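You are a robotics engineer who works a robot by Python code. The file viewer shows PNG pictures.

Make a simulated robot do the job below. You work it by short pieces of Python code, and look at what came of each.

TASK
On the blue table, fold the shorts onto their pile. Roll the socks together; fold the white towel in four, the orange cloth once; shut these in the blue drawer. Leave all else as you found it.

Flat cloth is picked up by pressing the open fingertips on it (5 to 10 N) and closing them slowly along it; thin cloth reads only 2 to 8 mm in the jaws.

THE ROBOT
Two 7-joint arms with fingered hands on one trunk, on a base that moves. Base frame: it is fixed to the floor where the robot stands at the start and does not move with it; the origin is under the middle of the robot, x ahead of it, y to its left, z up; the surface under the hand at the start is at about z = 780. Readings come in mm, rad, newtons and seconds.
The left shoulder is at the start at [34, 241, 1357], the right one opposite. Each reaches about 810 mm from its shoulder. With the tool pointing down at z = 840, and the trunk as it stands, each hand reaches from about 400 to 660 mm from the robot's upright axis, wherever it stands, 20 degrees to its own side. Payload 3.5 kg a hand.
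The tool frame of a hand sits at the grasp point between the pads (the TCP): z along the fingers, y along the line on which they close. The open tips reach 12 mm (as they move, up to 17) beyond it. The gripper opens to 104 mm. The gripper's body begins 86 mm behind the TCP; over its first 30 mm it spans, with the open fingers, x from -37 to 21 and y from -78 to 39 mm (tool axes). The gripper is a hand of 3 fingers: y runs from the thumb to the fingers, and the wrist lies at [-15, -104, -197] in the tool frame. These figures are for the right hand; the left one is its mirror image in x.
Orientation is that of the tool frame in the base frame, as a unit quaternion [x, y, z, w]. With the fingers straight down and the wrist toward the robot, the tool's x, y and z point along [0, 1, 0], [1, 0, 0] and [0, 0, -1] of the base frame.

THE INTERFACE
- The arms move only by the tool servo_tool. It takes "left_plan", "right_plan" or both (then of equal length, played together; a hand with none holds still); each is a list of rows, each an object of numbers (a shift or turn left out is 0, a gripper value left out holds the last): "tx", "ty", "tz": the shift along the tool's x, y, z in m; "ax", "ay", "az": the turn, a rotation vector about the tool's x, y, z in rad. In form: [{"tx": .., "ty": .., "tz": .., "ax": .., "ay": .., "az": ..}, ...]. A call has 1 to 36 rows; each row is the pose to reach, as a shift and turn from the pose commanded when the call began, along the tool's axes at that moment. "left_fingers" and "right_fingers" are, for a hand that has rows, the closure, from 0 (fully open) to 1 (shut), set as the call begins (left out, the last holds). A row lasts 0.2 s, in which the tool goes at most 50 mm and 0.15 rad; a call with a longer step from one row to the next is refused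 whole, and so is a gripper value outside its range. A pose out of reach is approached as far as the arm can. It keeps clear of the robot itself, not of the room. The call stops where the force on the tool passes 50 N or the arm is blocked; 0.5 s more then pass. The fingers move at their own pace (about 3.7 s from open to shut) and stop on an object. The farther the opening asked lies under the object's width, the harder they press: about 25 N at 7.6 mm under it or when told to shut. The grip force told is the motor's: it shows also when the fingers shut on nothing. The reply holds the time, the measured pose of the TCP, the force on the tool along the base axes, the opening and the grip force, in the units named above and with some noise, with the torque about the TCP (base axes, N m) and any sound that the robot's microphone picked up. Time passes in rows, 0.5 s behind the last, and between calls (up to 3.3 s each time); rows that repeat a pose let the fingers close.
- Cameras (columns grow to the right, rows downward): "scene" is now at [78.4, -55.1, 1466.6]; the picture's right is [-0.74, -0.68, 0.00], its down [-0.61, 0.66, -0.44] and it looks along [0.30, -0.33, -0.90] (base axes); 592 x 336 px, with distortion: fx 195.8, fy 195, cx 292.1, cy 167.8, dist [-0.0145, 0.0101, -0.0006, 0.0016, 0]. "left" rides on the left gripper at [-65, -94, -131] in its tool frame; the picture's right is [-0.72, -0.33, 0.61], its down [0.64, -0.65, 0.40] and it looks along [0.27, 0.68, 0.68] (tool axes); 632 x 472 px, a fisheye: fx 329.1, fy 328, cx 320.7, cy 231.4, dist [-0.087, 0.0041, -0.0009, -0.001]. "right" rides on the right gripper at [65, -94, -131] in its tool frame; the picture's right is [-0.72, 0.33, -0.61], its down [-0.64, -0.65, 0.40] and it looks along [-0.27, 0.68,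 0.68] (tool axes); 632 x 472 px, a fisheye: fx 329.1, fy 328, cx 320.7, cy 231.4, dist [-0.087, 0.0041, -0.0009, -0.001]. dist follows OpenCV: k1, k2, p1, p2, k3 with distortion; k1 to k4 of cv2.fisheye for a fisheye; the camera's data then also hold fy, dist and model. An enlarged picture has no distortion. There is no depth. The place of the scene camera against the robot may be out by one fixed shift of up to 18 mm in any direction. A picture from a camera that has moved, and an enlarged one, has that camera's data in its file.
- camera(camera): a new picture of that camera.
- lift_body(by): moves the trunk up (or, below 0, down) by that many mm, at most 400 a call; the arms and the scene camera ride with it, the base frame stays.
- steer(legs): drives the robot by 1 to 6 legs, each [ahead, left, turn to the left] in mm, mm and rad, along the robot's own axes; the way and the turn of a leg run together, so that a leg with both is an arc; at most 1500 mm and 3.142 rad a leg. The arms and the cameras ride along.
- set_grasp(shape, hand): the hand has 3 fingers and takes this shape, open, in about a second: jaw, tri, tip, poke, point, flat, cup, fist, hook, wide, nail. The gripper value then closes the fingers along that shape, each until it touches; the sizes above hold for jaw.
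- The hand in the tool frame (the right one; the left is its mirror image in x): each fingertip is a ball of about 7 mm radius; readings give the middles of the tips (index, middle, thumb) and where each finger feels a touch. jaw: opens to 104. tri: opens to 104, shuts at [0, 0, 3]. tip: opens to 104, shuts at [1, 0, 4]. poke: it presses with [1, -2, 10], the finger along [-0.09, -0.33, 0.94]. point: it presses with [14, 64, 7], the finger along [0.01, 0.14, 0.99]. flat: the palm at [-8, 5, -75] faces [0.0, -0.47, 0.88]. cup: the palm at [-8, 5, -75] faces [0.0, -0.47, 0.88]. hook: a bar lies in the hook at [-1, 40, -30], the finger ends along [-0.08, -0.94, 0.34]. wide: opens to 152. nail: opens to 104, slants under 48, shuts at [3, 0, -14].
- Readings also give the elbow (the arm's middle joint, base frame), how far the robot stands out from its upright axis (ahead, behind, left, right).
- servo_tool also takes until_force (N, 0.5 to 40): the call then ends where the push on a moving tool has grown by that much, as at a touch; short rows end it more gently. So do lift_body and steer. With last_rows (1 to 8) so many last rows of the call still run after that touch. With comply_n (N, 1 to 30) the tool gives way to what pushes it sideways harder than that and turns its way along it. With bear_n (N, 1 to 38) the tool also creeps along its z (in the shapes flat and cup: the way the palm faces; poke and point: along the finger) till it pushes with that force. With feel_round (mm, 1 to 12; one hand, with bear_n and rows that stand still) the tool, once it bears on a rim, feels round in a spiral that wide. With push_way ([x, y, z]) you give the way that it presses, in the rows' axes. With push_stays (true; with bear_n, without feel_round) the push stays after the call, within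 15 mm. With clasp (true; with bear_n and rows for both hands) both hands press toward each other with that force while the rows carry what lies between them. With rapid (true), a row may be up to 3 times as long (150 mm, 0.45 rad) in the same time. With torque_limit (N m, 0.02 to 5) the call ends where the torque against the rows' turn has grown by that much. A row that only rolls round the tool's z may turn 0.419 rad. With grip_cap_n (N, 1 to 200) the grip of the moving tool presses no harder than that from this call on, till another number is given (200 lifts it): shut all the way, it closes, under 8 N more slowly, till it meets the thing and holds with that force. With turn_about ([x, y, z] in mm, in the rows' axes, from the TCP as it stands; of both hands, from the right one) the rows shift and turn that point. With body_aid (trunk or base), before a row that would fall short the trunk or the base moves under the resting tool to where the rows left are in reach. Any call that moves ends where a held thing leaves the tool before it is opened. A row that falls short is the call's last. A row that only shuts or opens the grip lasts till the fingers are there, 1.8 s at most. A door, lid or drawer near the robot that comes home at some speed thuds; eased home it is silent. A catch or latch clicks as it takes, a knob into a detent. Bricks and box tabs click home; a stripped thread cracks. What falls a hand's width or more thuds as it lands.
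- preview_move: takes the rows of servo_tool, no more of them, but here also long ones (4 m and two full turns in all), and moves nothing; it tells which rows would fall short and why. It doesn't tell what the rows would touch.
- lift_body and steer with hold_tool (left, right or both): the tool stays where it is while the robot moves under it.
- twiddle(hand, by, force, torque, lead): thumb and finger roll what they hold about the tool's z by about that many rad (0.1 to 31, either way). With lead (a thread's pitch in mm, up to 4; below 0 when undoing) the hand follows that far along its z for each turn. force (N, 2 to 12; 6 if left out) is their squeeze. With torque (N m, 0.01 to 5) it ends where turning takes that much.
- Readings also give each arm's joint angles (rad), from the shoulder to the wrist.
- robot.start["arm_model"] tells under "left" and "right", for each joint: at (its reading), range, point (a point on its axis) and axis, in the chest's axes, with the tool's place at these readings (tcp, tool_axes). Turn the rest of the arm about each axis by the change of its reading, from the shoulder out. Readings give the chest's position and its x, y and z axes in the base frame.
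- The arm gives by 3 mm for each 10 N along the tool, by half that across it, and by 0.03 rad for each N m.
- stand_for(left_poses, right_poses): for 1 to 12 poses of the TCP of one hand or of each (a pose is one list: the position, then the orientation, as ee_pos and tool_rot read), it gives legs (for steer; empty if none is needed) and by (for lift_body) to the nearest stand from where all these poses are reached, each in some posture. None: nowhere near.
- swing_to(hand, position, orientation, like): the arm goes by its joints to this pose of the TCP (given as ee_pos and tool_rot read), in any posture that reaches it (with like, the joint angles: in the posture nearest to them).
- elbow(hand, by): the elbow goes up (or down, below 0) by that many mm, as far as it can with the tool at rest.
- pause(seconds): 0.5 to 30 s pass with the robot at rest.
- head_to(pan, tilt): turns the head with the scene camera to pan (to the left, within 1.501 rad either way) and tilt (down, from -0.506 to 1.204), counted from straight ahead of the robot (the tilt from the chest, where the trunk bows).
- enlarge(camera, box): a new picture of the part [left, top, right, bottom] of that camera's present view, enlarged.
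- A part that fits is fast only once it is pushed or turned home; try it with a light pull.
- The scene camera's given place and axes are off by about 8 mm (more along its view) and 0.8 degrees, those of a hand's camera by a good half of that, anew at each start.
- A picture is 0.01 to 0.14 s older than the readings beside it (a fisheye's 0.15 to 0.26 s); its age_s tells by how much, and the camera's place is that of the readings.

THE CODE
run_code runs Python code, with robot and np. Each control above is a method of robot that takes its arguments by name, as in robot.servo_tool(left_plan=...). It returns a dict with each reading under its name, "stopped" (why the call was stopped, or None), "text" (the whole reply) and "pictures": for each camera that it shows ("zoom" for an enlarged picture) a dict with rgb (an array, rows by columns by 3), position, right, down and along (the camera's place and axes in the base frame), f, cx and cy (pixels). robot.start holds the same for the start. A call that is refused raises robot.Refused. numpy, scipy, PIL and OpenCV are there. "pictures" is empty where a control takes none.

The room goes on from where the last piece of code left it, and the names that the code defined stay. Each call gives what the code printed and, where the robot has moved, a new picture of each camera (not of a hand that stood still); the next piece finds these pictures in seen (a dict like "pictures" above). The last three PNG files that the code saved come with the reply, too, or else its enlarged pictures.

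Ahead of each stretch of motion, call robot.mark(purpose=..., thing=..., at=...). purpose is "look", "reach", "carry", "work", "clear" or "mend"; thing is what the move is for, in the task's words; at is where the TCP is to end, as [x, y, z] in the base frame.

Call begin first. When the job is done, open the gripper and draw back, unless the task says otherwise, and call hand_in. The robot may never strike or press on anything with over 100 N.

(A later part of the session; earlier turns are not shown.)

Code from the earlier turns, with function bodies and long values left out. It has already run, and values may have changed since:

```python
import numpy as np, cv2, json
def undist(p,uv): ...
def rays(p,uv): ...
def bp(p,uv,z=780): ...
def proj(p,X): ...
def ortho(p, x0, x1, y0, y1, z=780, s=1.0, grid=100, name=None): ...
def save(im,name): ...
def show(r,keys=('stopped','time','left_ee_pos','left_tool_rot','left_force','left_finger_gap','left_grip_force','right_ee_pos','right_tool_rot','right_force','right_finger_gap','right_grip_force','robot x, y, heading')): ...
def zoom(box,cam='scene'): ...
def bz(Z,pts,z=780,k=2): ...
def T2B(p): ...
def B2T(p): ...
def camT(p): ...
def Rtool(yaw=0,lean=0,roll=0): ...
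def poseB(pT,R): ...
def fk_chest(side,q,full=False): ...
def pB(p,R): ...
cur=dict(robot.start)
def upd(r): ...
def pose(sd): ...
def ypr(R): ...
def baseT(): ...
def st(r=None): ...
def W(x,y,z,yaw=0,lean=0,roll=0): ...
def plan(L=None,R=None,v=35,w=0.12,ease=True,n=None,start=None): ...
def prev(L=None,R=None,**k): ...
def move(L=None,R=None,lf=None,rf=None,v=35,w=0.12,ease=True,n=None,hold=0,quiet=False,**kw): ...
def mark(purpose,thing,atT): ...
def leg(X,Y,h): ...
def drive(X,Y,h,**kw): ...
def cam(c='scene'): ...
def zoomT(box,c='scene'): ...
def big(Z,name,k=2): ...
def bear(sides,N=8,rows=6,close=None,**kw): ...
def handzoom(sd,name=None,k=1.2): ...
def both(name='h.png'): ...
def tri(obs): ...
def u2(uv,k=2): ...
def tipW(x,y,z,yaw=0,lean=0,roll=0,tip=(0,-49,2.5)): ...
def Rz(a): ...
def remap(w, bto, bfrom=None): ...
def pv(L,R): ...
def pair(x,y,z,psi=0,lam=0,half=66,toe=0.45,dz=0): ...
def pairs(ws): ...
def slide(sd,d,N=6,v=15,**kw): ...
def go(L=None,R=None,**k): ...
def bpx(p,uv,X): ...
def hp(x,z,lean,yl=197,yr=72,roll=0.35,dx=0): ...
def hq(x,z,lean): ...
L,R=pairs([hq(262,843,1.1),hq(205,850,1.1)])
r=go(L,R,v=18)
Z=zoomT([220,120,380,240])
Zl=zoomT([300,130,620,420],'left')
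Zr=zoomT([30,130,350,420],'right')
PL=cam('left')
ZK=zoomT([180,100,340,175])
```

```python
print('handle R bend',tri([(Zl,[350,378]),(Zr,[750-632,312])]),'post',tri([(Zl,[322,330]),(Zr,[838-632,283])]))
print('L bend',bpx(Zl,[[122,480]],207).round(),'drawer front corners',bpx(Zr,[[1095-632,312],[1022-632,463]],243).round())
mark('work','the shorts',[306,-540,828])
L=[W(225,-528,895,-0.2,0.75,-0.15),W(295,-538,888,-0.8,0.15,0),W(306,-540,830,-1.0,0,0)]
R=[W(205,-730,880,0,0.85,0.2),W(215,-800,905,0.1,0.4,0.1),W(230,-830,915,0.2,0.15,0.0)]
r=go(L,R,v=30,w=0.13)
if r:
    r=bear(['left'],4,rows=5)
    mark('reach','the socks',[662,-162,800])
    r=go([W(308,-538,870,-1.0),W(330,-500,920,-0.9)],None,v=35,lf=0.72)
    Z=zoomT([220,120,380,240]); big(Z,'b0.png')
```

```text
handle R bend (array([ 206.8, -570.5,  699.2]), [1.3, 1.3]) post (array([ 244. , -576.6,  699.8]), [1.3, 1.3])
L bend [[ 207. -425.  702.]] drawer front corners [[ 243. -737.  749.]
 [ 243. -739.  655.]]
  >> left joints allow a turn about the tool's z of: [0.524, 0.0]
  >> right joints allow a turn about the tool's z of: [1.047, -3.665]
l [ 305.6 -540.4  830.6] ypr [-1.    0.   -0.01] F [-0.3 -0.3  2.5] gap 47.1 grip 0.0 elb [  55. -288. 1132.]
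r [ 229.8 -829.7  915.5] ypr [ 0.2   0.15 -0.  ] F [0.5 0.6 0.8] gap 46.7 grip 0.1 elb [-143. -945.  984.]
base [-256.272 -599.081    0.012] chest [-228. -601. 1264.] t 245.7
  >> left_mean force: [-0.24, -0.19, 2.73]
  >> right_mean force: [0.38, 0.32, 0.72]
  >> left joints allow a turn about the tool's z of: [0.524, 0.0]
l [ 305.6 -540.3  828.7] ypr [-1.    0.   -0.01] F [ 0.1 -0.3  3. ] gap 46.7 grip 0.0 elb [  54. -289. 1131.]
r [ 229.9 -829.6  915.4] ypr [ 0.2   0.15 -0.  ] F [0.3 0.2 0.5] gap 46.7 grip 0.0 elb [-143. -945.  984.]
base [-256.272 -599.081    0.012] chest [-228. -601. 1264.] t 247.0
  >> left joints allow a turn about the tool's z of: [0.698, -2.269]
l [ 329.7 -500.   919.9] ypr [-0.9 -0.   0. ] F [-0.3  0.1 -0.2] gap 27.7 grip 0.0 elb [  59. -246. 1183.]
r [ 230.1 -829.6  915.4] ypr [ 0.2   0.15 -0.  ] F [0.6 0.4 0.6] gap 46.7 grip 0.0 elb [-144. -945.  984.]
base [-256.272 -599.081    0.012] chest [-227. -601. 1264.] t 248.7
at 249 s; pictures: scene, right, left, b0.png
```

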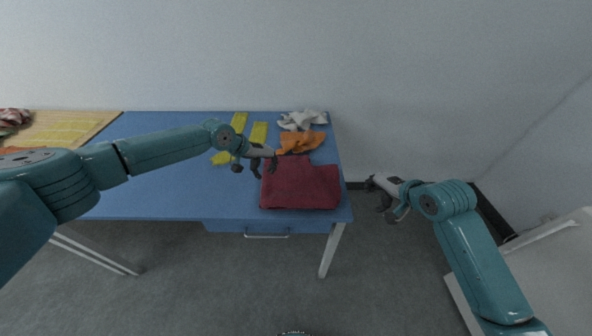

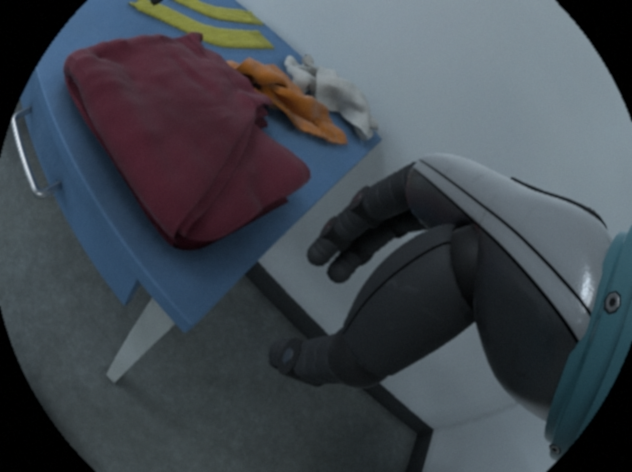

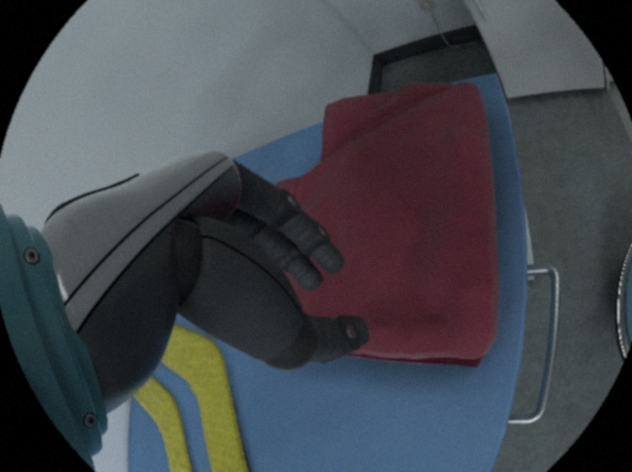

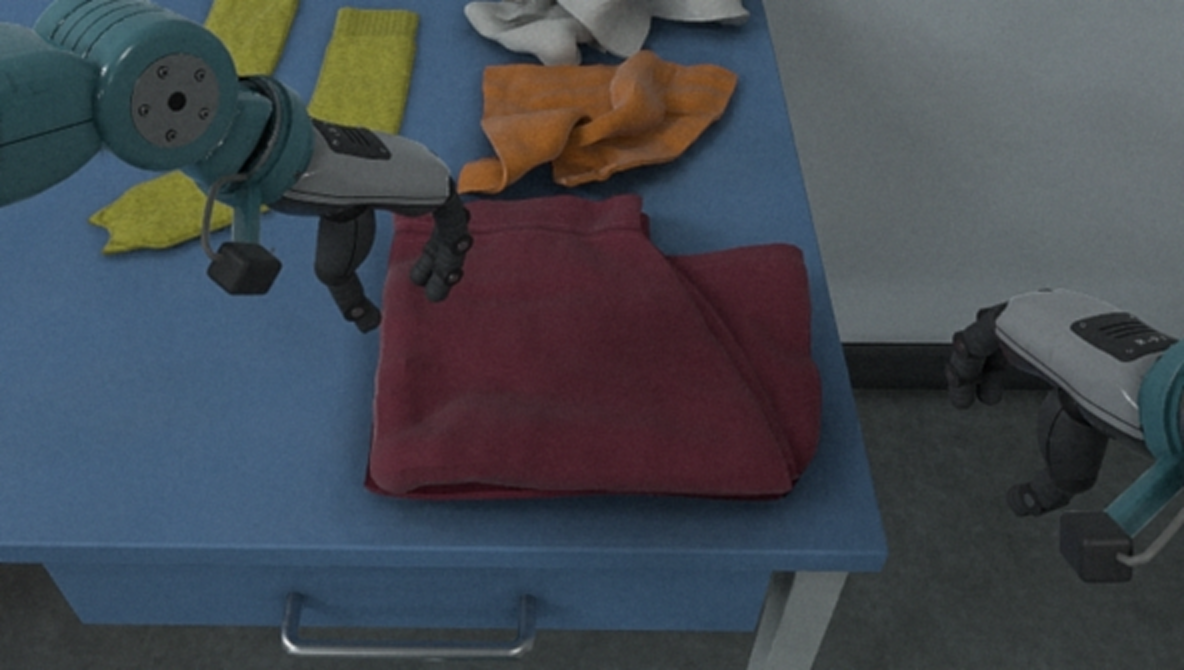

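```python
r=drive(-35,-110,0.0)
r=upd(robot.lift_body(by=-155,hold_tool='both')); st(r)
r=go([W(655,-150,850,-1.0)],None,v=35)
if r:
    PL=cam('left'); ortho(PL,480,900,-480,-50,s=2,z=784,name='o1.png',grid=50);
```

```text
l [553.2 -14.9 919.3] ypr [-0.91 -0.    0.  ] F [ 0.1 -0.2 -0.1] gap 27.7 grip 0.1 elb [ 285.  241. 1183.]
r [ 450.8 -343.7  915.5] ypr [ 0.2   0.15 -0.  ] F [-0.2  0.6  1.2] gap 46.7 grip 0.0 elb [  77. -457.  984.]
base [ -34.771 -109.057    0.004] chest [  -5. -111. 1264.] t 252.1
l [552.8 -14.8 920.7] ypr [-0.91 -0.    0.  ] F [-0.7 -0.3  0.3] gap 27.7 grip 0.1 elb [ 320.  288. 1099.]
r [ 450.4 -343.9  916.2] ypr [ 0.19  0.15 -0.  ] F [-0.1  0.8  1.1] gap 46.7 grip 0.0 elb [ 198. -469.  860.]
base [ -34.688 -108.706    0.004] chest [  43. -111. 1109.] t 255.2
  >> left joints allow a turn about the tool's z of: [0.0, 0.0]
l [ 655.1 -150.3  848.3] ypr [-1. -0.  0.] F [-0.4 -0.   0.2] gap 27.7 grip 0.2 elb [ 350.   43. 1071.]
r [ 450.7 -343.7  915.4] ypr [ 0.19  0.15 -0.  ] F [0.5 0.2 0.9] gap 46.7 grip 0.0 elb [ 197. -470.  860.]
base [ -34.688 -108.706    0.004] chest [  43. -111. 1109.] t 257.2
at 257 s; pictures: scene, right, left, o1.png
```

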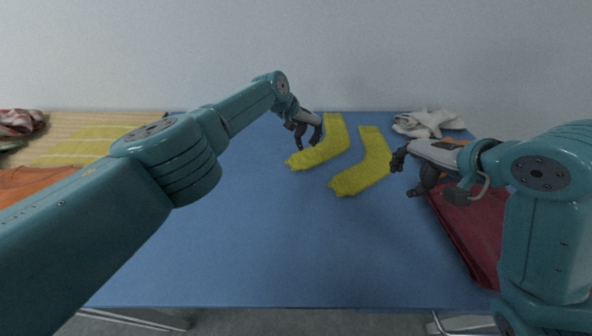

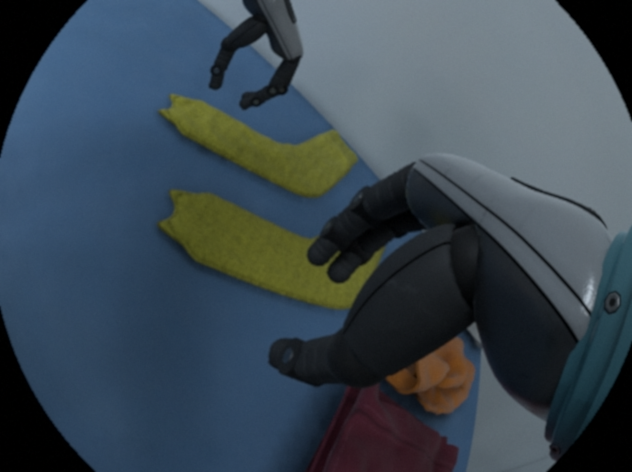

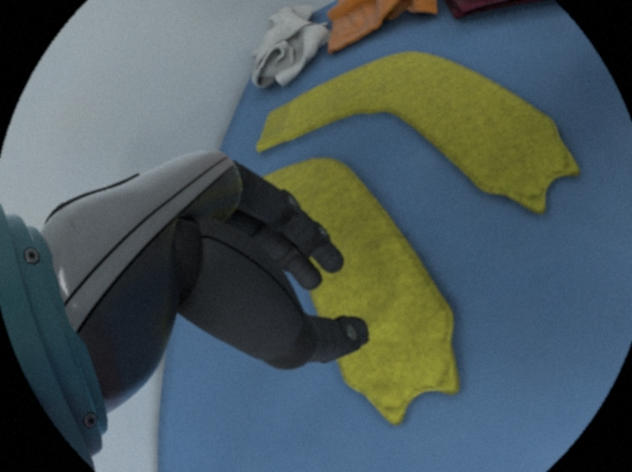

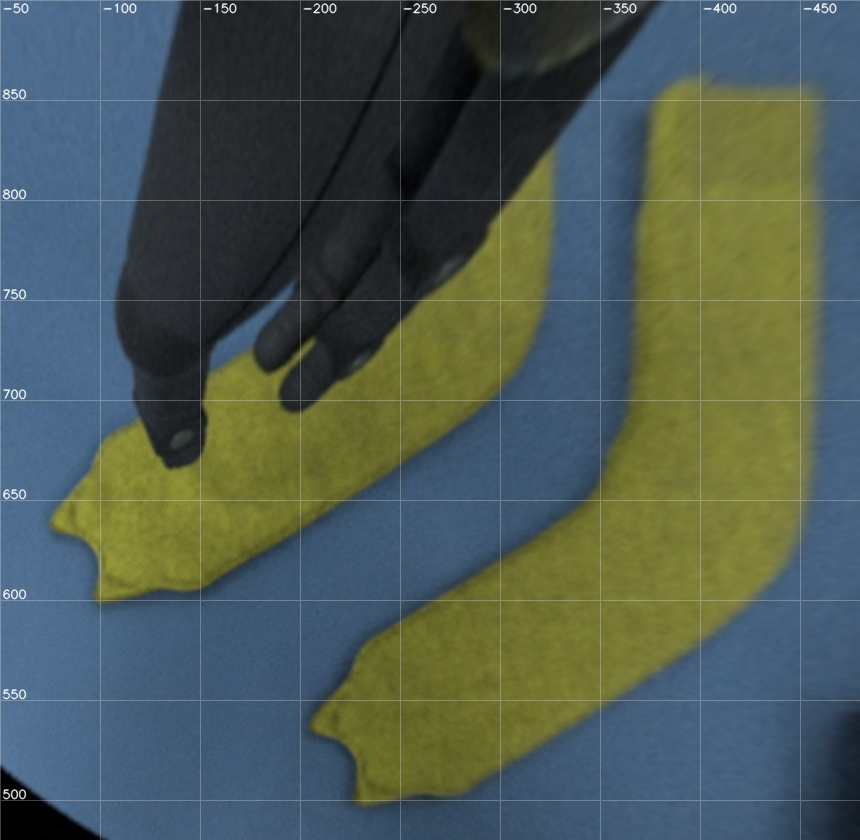

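```python
r=go([W(672,-172,806,-1.0)],None,v=25)
r=bear(['left'],5,rows=6)
mark('carry','the socks',[491,28,795])
p,Rl=pose('left')
L=[(np.array([600,-52,p[2]]),Rl),(np.array([491,28,p[2]]),Rl)]
pl=plan(L,None,v=22); print(robot.preview_move(**pl)['text'].split('\n')[0])
r=upd(robot.servo_tool(**pl,bear_n=5)); st(r)
Z=zoomT([170,95,430,260]); big(Z,'b0.png')
```

```text
NOT MOVED: left hand would fall short: row 1, 2, 3, 4, 5 (row 1: the arm is stretched; short by 4.0 mm and 0.0 rad; the last pose is in reach with the trunk moved by -200.0 mm; with body_aid the robot looks for a place from which the rows are in reach)
  >> left_mean force: [-0.05, 0.1, 0.22]
  >> right_mean force: [0.57, 0.06, 0.98]
  >> left joints allow a turn about the tool's z of: [0.0, 0.0]
l [ 654.5 -149.8  835.5] ypr [-1. -0.  0.] F [0.3 0.3 0.6] gap 27.7 grip 0.1 elb [ 348.   39. 1066.]
r [ 450.7 -343.9  915.3] ypr [ 0.19  0.15 -0.  ] F [0.1 0.4 0.9] gap 46.7 grip 0.1 elb [ 197. -470.  860.]
base [ -34.653 -108.799    0.004] chest [  43. -111. 1109.] t 258.8
every row is in reach
  >> left hand out of reach, approached as far as the arm can: row 1 (row 1: joint 4 at its end (1 is at the shoulder); short by 1.0 mm and 0.0 rad)
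  >> left joints allow a turn about the tool's z of: [0.0, 0.0]
l [ 653.3 -144.6  833.9] ypr [-1. -0.  0.] F [-0.5 -0.1  0.1] gap 27.7 grip 0.0 elb [ 354.   61. 1059.]
r [ 450.6 -344.2  915.2] ypr [ 0.19  0.15 -0.  ] F [-0.2  0.2  1.2] gap 46.7 grip 0.0 elb [ 197. -470.  860.]
base [ -34.653 -108.799    0.004] chest [  43. -112. 1109.] t 259.6
at 260 s; pictures: scene, left, b0.png
```

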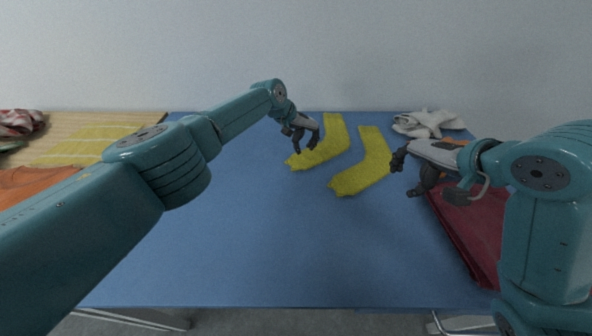

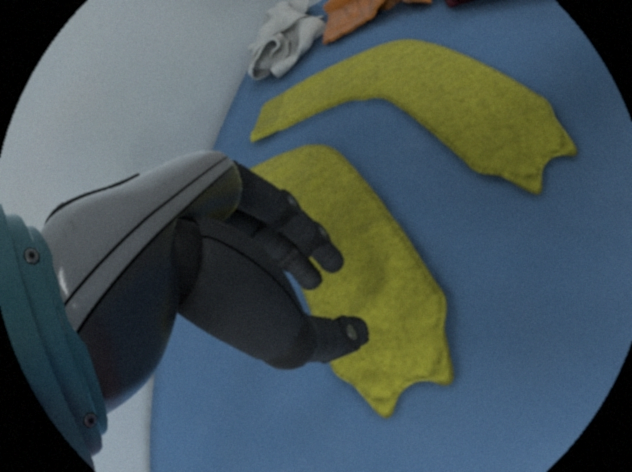

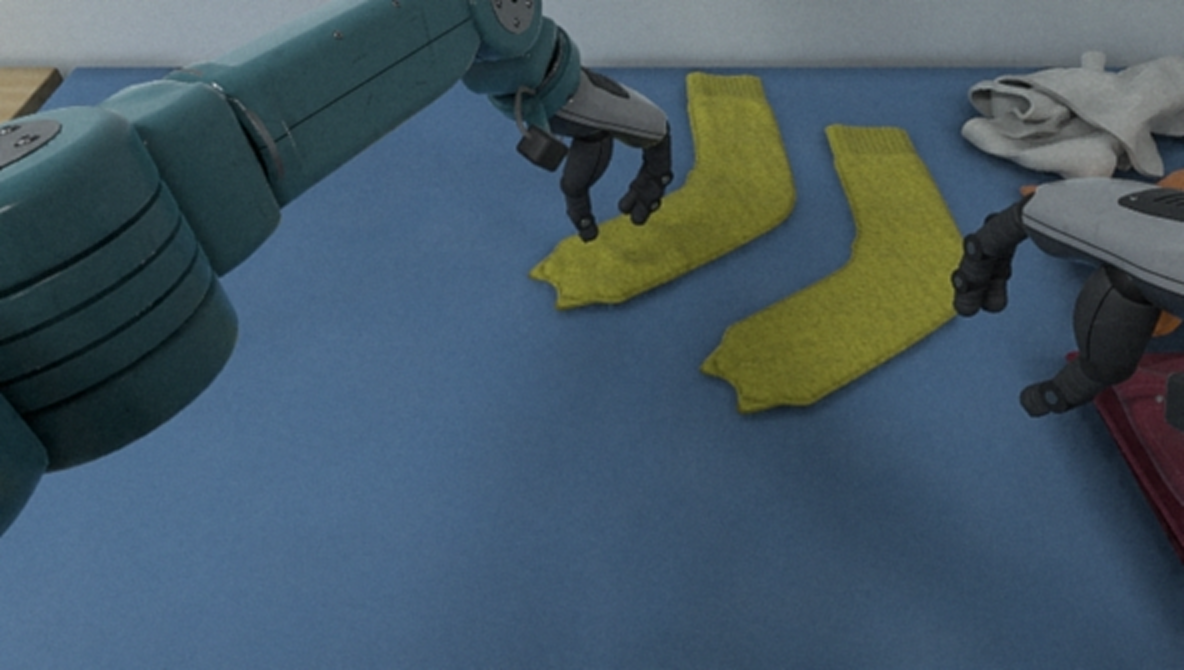

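```python
class Short(Exception): pass
def go(L=None,R=None,**k):
    pk={a:k[a] for a in('v','w','ease','n') if a in k}
    pl=plan(L,R,**pk); r=robot.preview_move(**pl)
    if 'every row' not in r['text']:
        raise Short(' | '.join(l for l in r['text'].split('\n') if 'fingertips' not in l))
    r=move(L,R,**k)
    if r['stopped'] or 'out of reach' in r['text']: raise Short('stopped')
    return r
def st(r=None):
    if r is not None and r.get('stopped'): print('STOPPED:',r['stopped'])
    if r is not None:
        for ln in r['text'].split('\n'):
            k=ln.split(':')[0]
            if (k not in robot.start and 'joints allow' not in ln and 'mean force' not in ln) or 'sound' in ln: print('  >>',ln)
    for sd in('left','right'):
        p,R=pose(sd)
        print(sd[0],p.round(1),'ypr',ypr(R).round(2),'F',B2T(cur[sd+'_force']).round(1),'gap',cur[sd+'_finger_gap'],'grip',cur[sd+'_grip_force'],'elb',B2T(cur[sd+'_elbow']).round(0),end=' | ' if sd=='left' else '\n')
    print('   base',baseT().round(2),'chest z',cur['chest position'][2],'t',cur['time'])
def drag(sd,pts,N=5,v=22,w=0.08):
    # pts: (x,y,dyaw)
    p,Rr=pose(sd); ws=[(np.array([x,y,p[2]]),Rz(a)@Rr) for x,y,a in pts]
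    pl=plan(**{sd[0].upper():ws},v=v,w=w); t=robot.preview_move(**pl)['text']
    if 'every row' not in t: raise Short(t)
    r=upd(robot.servo_tool(**pl,bear_n=N)); st(r); return r
mark('reach','the socks',[655,-146,795])
r=go([W(655,-146,802,-0.55)],None,v=20)
r=bear(['left'],5,rows=6)
mark('carry','the socks',[474,54,795])
r=drag('left',[(583,-26,0),(474,54,0)])
Z=zoomT([170,95,430,260]); big(Z,'b0.png')
```

```text
l [ 653.6 -145.6  802.4] ypr [-0.55  0.   -0.01] F [0.  0.  0.1] gap 27.7 grip 0.0 elb [ 357.   95. 1044.] | r [ 450.7 -343.9  915.3] ypr [ 0.19  0.15 -0.  ] F [0.  0.5 1.3] gap 46.7 grip 0.0 elb [ 197. -470.  860.]
   base [ -34.65 -108.8     0.  ] chest z 1108.7 t 261.0
l [ 654.4 -145.4  793.5] ypr [-0.55  0.   -0.01] F [-0.2  1.   5.5] gap 28.1 grip 0.3 elb [ 355.   92. 1039.] | r [ 450.5 -343.8  915.6] ypr [ 0.19  0.15 -0.  ] F [0.3 0.9 1.1] gap 46.7 grip 0.1 elb [ 197. -470.  860.]
   base [ -34.69 -108.71    0.  ] chest z 1108.9 t 262.6
l [473.8  52.4 793.3] ypr [-0.55  0.01 -0.01] F [ 1.5 -0.2  5.2] gap 24.3 grip 0.9 elb [ 250.  358. 1040.] | r [ 450.4 -343.9  915.4] ypr [ 0.19  0.15 -0.  ] F [0.  0.4 1. ] gap 46.7 grip 0.0 elb [ 197. -470.  860.]
   base [ -34.65 -108.8     0.  ] chest z 1108.8 t 266.1
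at 266 s; pictures: scene, left, b0.png
```

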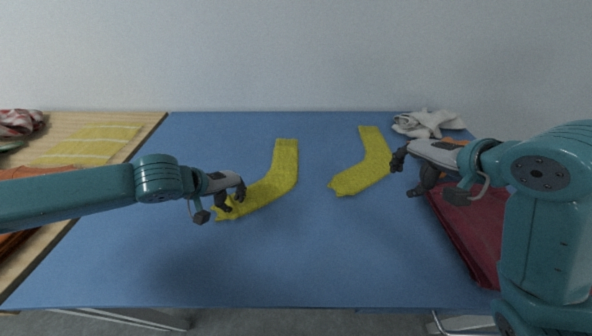

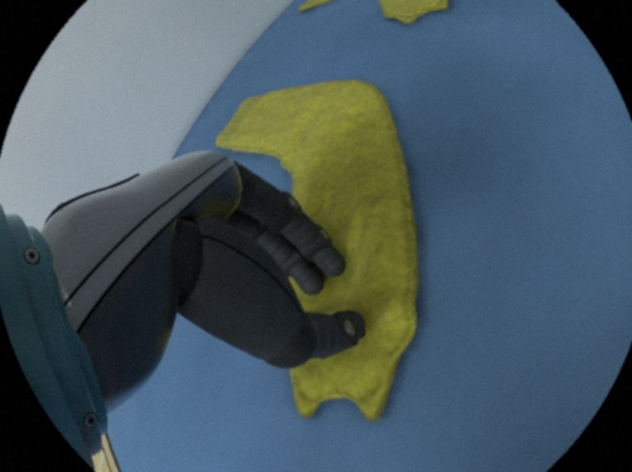

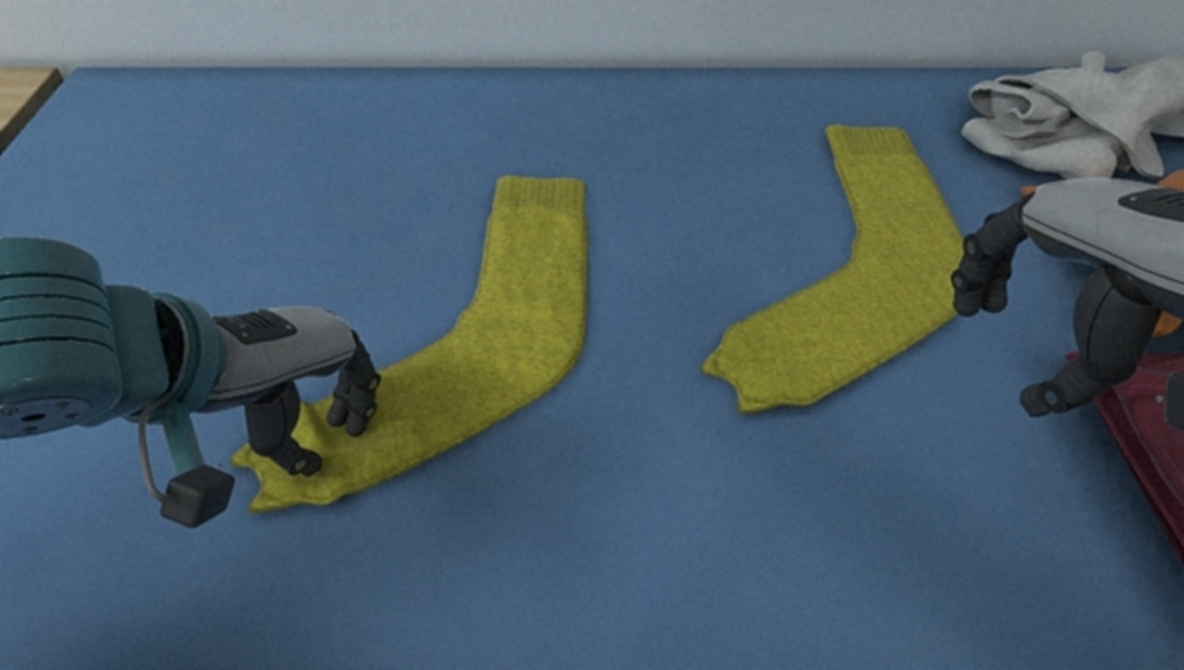

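```python
bto=(-25,-375,0.35)
mark('reach','the socks',[715,-412,795])
hl=W(548,-265,855,0.55); hr=W(712,-412,855,1.25)
wl=remap(hl,bto); wr=remap(hr,bto); p,Rl=pose('left'); q,Rq=pose('right')
L=[(p+[4,-8,40],Rl),(np.array([505,-70,865.]),Rtool(-0.2)),wl]
R=[(q+[25,-5,0],Rq),(np.array([560,-370,895.]),Rtool(0.55,0.05)),wr]
r=go(L,R,v=45,lf=0.65,rf=0.65)
r=drive(*bto)
PL=cam('left');PR=cam('right'); Z=zoomT([120,95,460,260])
save(np.hstack([ortho(PL,400,900,-500,-150,s=1.6,z=784,grid=50),ortho(PR,400,900,-500,-150,s=1.6,z=784,grid=50)]),'o1.png')
ortho(Z,400,900,-500,200,s=1.6,z=784,grid=50,name='o2.png');
```

```text
l [ 541.7 -199.6  849.7] ypr [ 0.21 -0.01  0.01] F [-0.7  0.1  0.1] gap 37.6 grip 0.1 elb [ 352.   58. 1050.] | r [ 646.3 -392.9  854.9] ypr [ 0.91 -0.    0.  ] F [0.3 0.  0.5] gap 36.9 grip 0.1 elb [ 323. -458.  992.]
   base [ -34.69 -108.71    0.  ] chest z 1109.0 t 268.5
l [ 545.6 -258.4  850. ] ypr [ 0.56 -0.01  0.  ] F [-0.  -0.2  0.1] gap 37.6 grip 0.1 elb [ 279.  -80. 1050.] | r [ 710.7 -405.1  855.1] ypr [ 1.25 -0.    0.  ] F [ 0.9 -0.1  0.4] gap 36.9 grip 0.1 elb [ 428. -577.  992.]
   base [ -28.44 -375.13    0.35] chest z 1109.1 t 270.6
at 271 s; pictures: scene, right, left, o1.png, o2.png
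```

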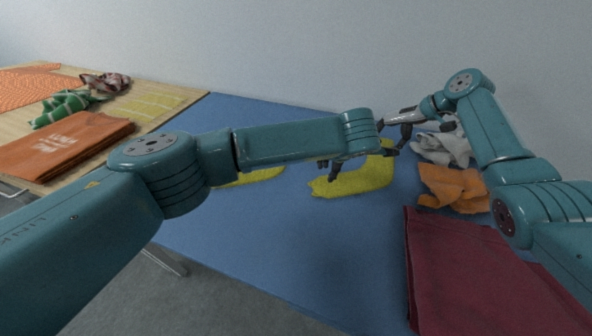

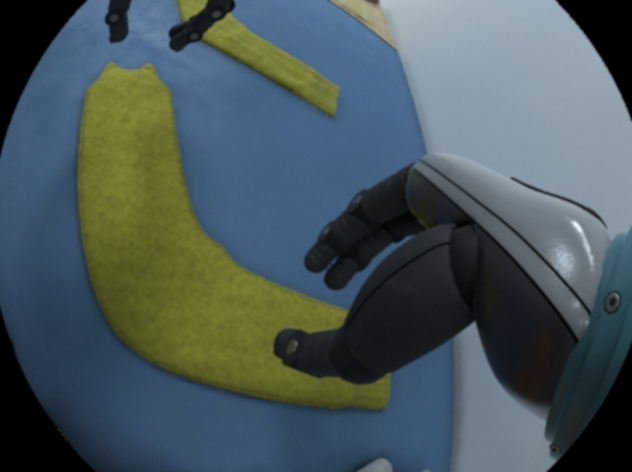

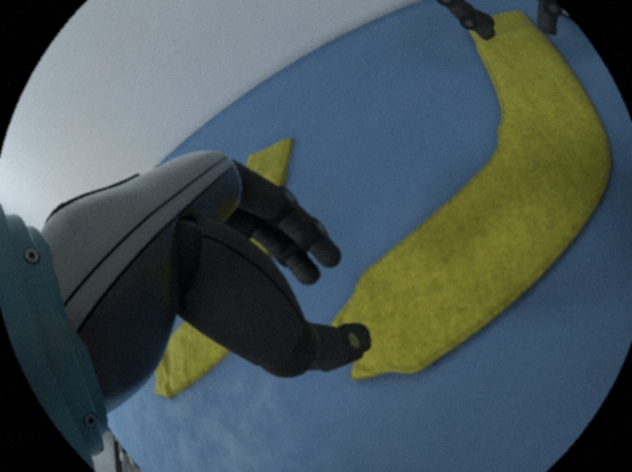

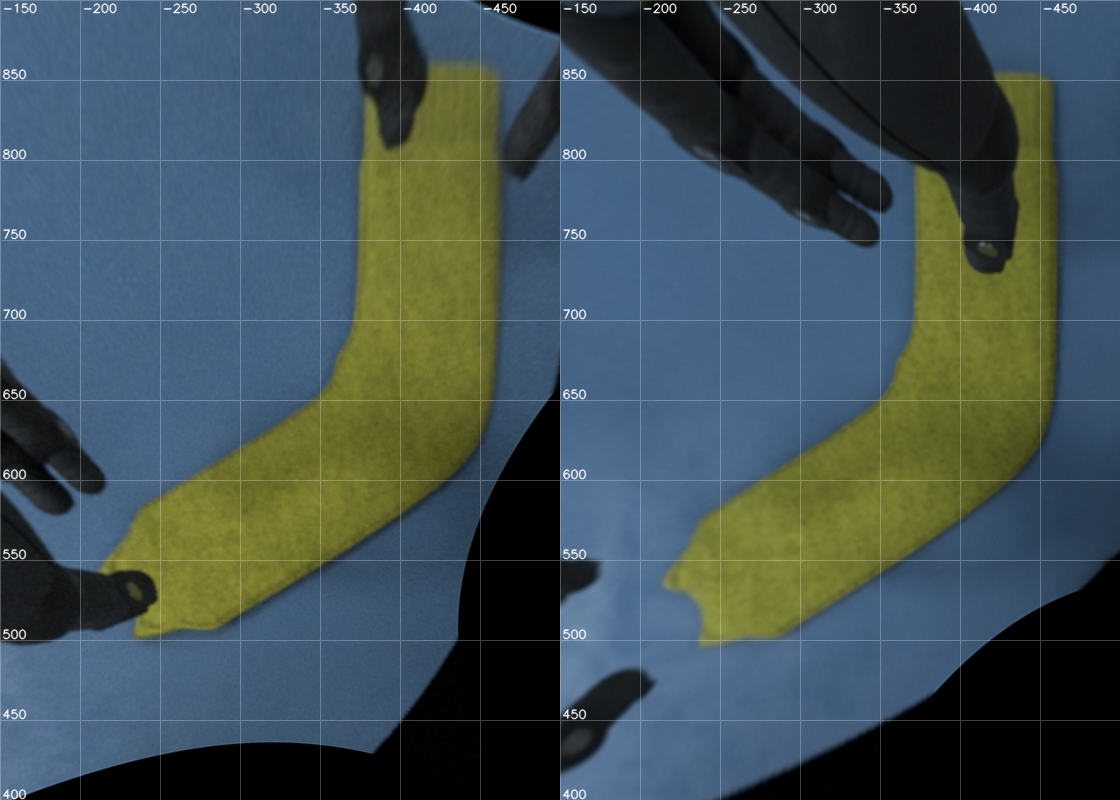

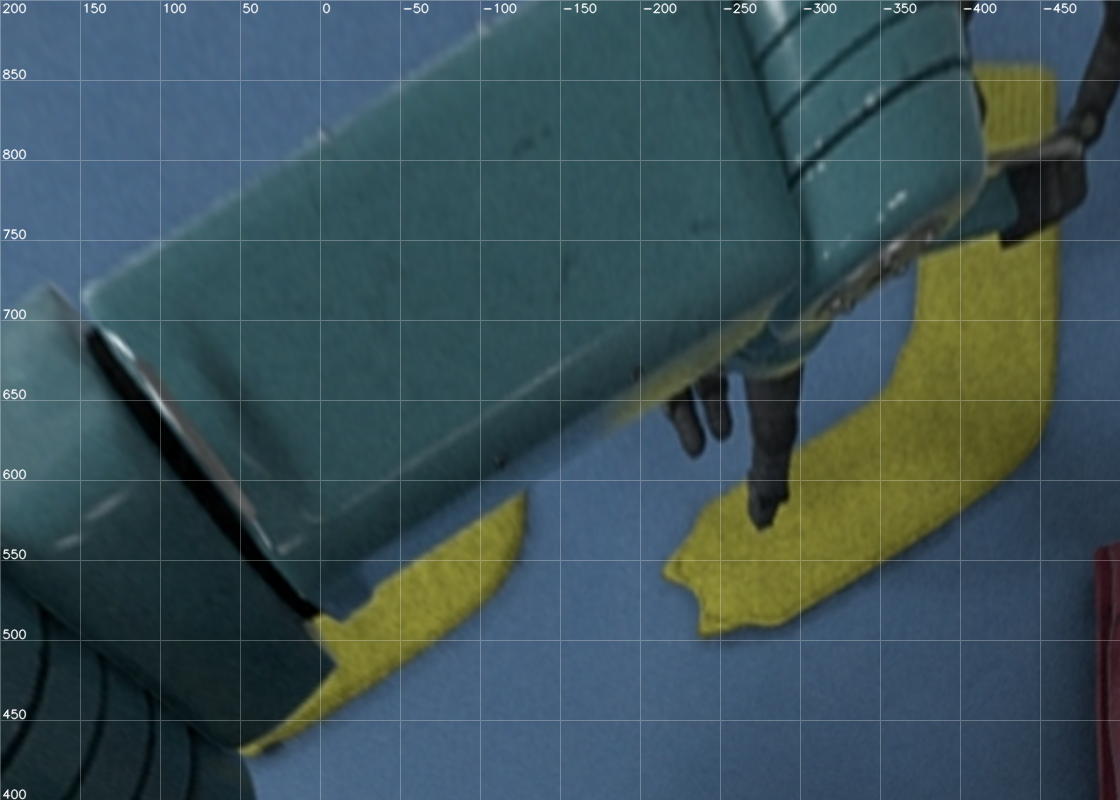

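```python
r=go([W(552,-276,803,0.55)],[W(716,-417,803,1.25)],v=22)
r=bear(['left','right'],7,rows=7)
r=bear(['left','right'],7,rows=9,close=1.0)
mark('carry','the socks',[700,-405,900])
r=go([W(552,-276,830,0.55),W(545,-268,890,0.55)],[W(716,-417,830,1.25),W(706,-407,910,1.25)],v=25)
```

```text
l [ 552.2 -276.2  802.9] ypr [0.55 0.   0.01] F [-0.3  0.2  0.4] gap 37.6 grip 0.1 elb [ 275. -106. 1026.] | r [ 715.7 -417.   802.8] ypr [ 1.25 -0.    0.  ] F [1.  0.3 0.5] gap 36.9 grip 0.0 elb [ 424. -576.  982.]
   base [ -28.45 -375.67    0.35] chest z 1109.1 t 272.1
l [ 552.4 -276.2  793.3] ypr [0.55 0.   0.  ] F [-0.7 -0.2  7.8] gap 35.3 grip 0.0 elb [ 274. -108. 1021.] | r [ 716.2 -416.8  793.3] ypr [ 1.25  0.   -0.  ] F [ 0.1 -0.8  6.7] gap 36.9 grip 0.0 elb [ 424. -574.  981.]
   base [ -28.45 -375.67    0.35] chest z 1109.2 t 274.1
l [ 552.2 -276.8  793.4] ypr [0.55 0.   0.  ] F [-0.5  0.4  7. ] gap 0.0 grip 25.0 elb [ 274. -108. 1021.] | r [ 716.  -416.3  794.1] ypr [1.25 0.   0.  ] F [-0.6  0.8  7.1] gap 0.0 grip 24.9 elb [ 423. -573.  981.]
   base [ -28.45 -375.67    0.35] chest z 1109.2 t 278.0
l [ 544.8 -267.1  886.2] ypr [ 0.56 -0.   -0.  ] F [ 0.2 -0.3 -0.5] gap 0.0 grip 25.5 elb [ 283.  -83. 1075.] | r [ 706.  -407.4  906.5] ypr [ 1.24 -0.    0.  ] F [-0.1  0.2  0.3] gap 0.0 grip 24.7 elb [ 433. -580. 1008.]
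   base [ -28.45 -375.67    0.35] chest z 1109.3 t 279.9
at 280 s; pictures: scene, right, left
```

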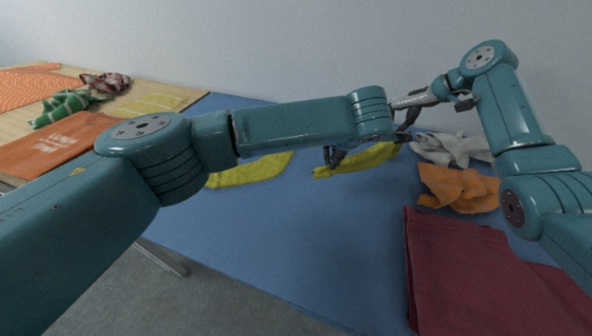

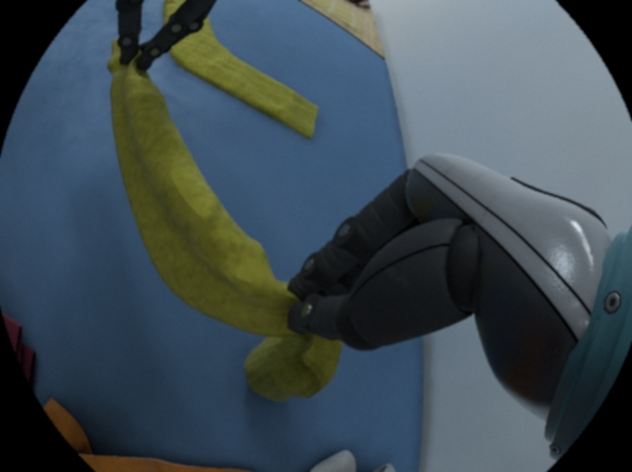

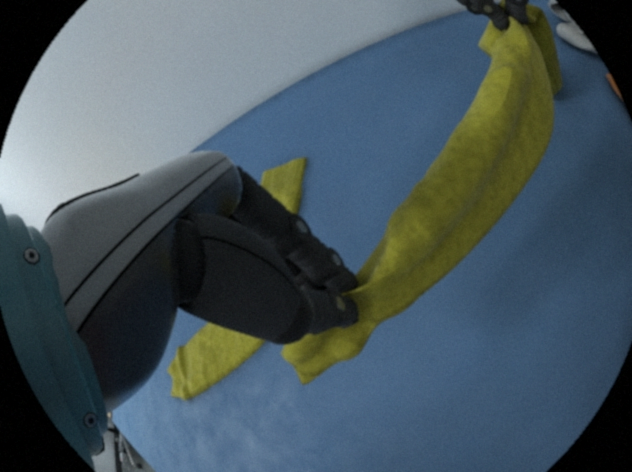

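```python
Zl=zoomT([270,0,600,400],'left'); Zr=zoomT([90,20,360,410],'right')
save(np.hstack([Zl['rgb'],Zr['rgb']]),'b1.png')
Z=zoomT([295,110,435,195]); big(Z,'b0.png')
PL=cam('left');PR=cam('right')
print('A cuff',bp(PR,[[318,106],[312,137]],784).round(),bp(PL,[[305,157],[265,170]],784).round(),'A tips',bp(PL,[[170,370],[188,399]],784).round())
```

```text
A cuff [[ 763.  -40.  784.]
 [ 762. -123.  784.]] [[ 769. -128.  784.]
 [ 779.  -48.  784.]] A tips [[468. 106. 784.]
 [435.  36. 784.]]
at 281 s; pictures: b1.png, b0.png
```

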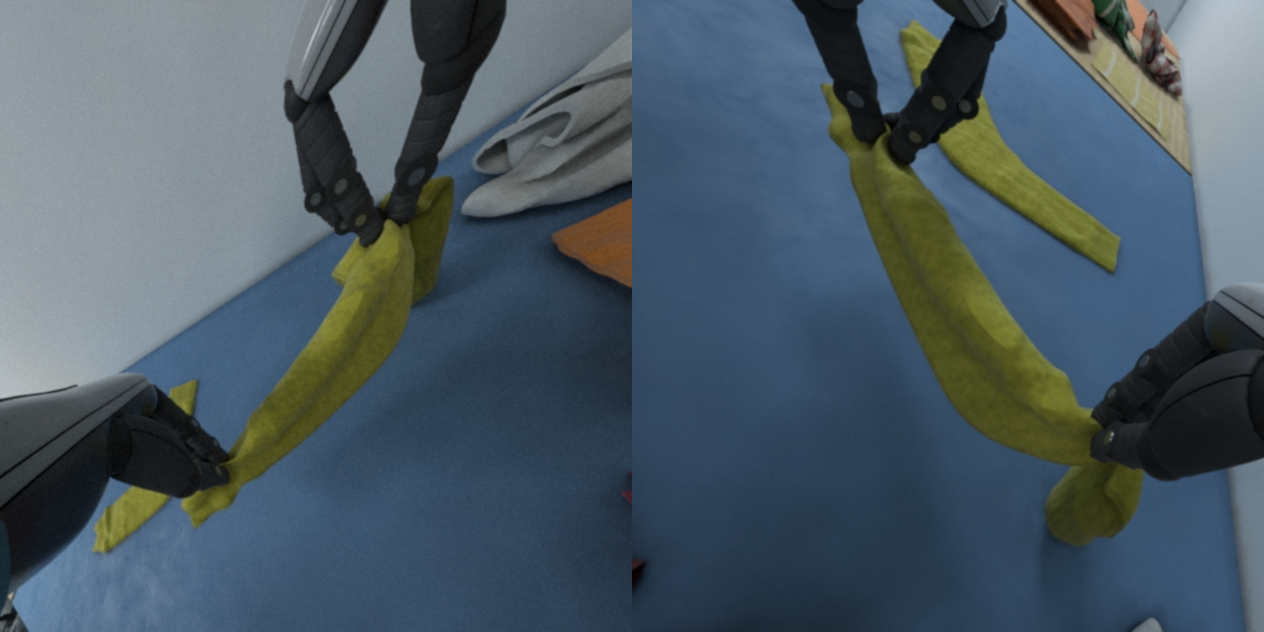

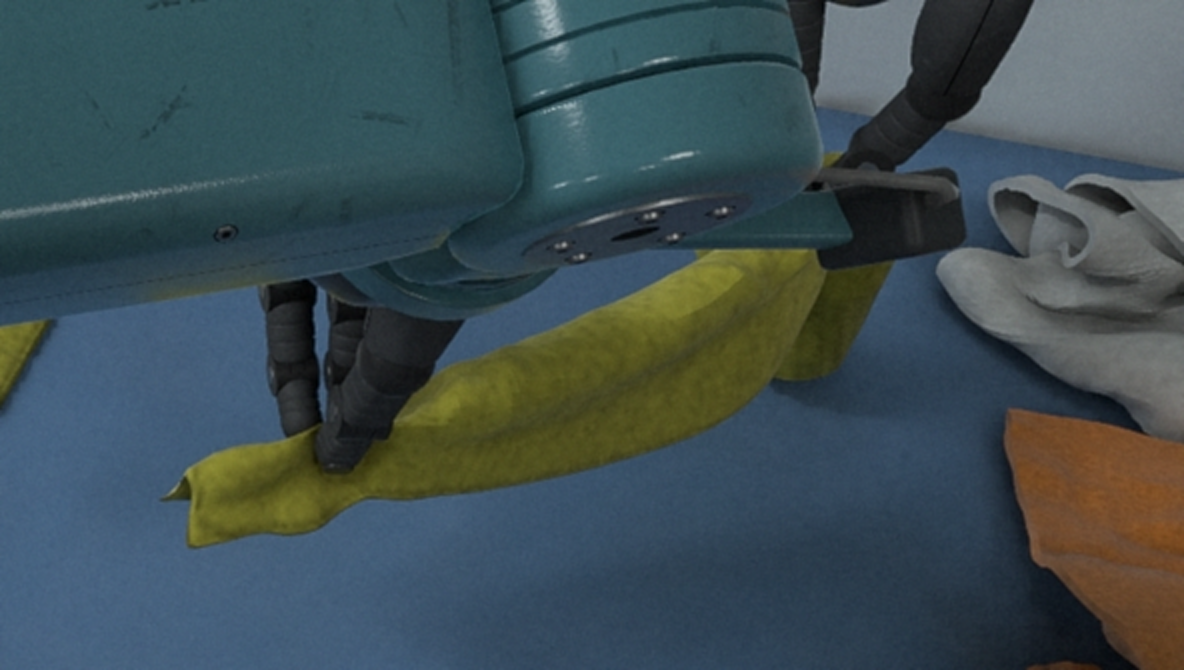

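```python
mark('carry','the socks',[624,-84,806])
r=go([W(560,-272,915,0.55)],[W(718,-415,940,1.25)],v=20)
r=drive(-22,-45,0.35)
r=go([W(575,57,908,0.55)],[W(730,-84,930,1.25)],v=15,hold=2)
Zl=zoomT([270,0,600,400],'left'); Zr=zoomT([60,20,400,450],'right')
save(np.hstack([Zl['rgb'],Zr['rgb']]),'b1.png')
```

```text
l [ 560.4 -271.9  913.7] ypr [ 0.55 -0.    0.01] F [-0.4 -0.5  0. ] gap 0.0 grip 25.0 elb [ 285.  -99. 1102.] | r [ 718.  -415.   939.9] ypr [ 1.25  0.   -0.  ] F [ 0.1  0.7 -0.1] gap 0.0 grip 24.8 elb [ 443. -576. 1038.]
   base [ -28.36 -375.64    0.35] chest z 1108.4 t 282.6
l [564.7  58.5 914.1] ypr [ 0.55 -0.    0.  ] F [-0.  -0.2  0.1] gap 0.0 grip 25.3 elb [ 290.  232. 1102.] | r [722.4 -84.4 940. ] ypr [ 1.25  0.   -0.  ] F [0.1 0.7 0.5] gap 0.0 grip 24.5 elb [ 448. -245. 1038.]
   base [-22.9  -40.84   0.35] chest z 1108.5 t 285.2
l [575.3  57.4 908. ] ypr [0.55 0.   0.  ] F [ 0.2 -0.2  0. ] gap 0.0 grip 25.0 elb [ 291.  222. 1099.] | r [730.2 -83.8 930.2] ypr [ 1.25  0.   -0.  ] F [0.3 0.6 0. ] gap 0.0 grip 24.9 elb [ 449. -241. 1044.]
   base [-22.85 -40.4    0.35] chest z 1108.5 t 286.4
at 287 s; pictures: scene, right, left, b1.png
```

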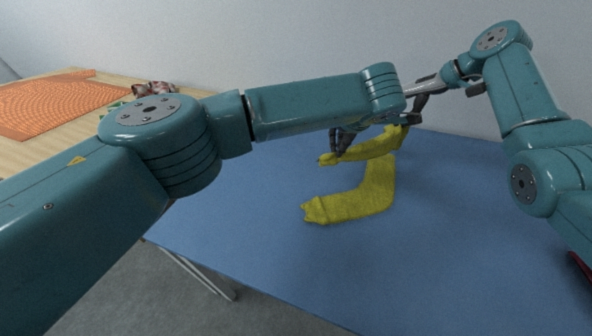

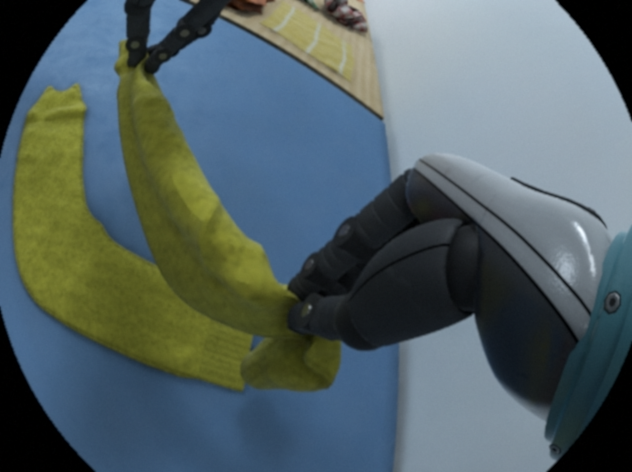

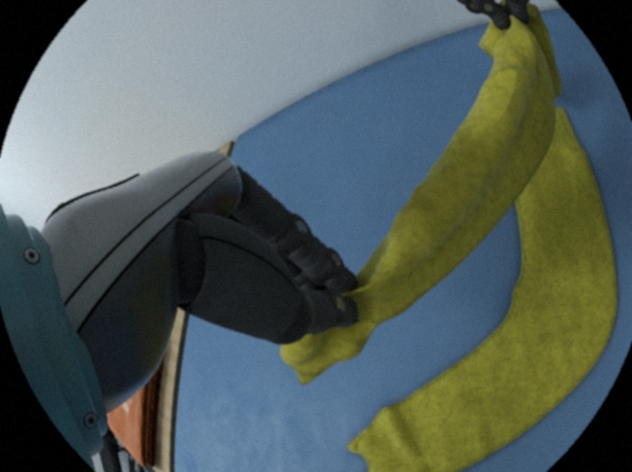

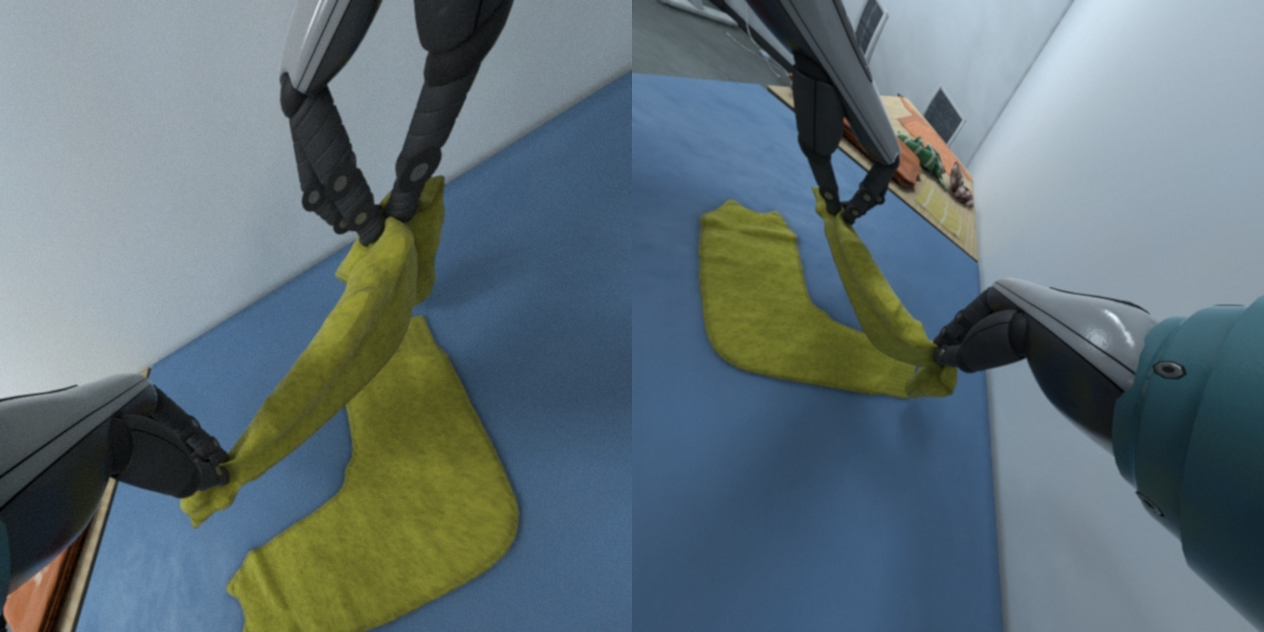

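```python
L=[W(565,57,888,0.55),W(510,42,866,0.55),W(482,38,850,0.55)]
R=[W(718,-85,897,1.25),W(662,-100,868,1.25),W(634,-104,850,1.25)]
r=go(L,R,v=16)
Zl=zoomT([270,0,632,400],'left'); Zr=zoomT([20,20,400,450],'right')
save(np.hstack([Zl['rgb'],Zr['rgb']]),'b1.png')
```

```text
l [481.8  37.6 849.8] ypr [0.56 0.   0.  ] F [0.4 0.  0.4] gap 0.0 grip 24.7 elb [ 285.  255. 1060.] | r [ 633.6 -103.7  850.3] ypr [ 1.25 -0.    0.  ] F [0.5 0.5 0.4] gap 0.0 grip 25.3 elb [ 385. -306.  923.]
   base [-22.85 -40.4    0.35] chest z 1108.4 t 291.1
at 291 s; pictures: scene, right, left, b1.png
```

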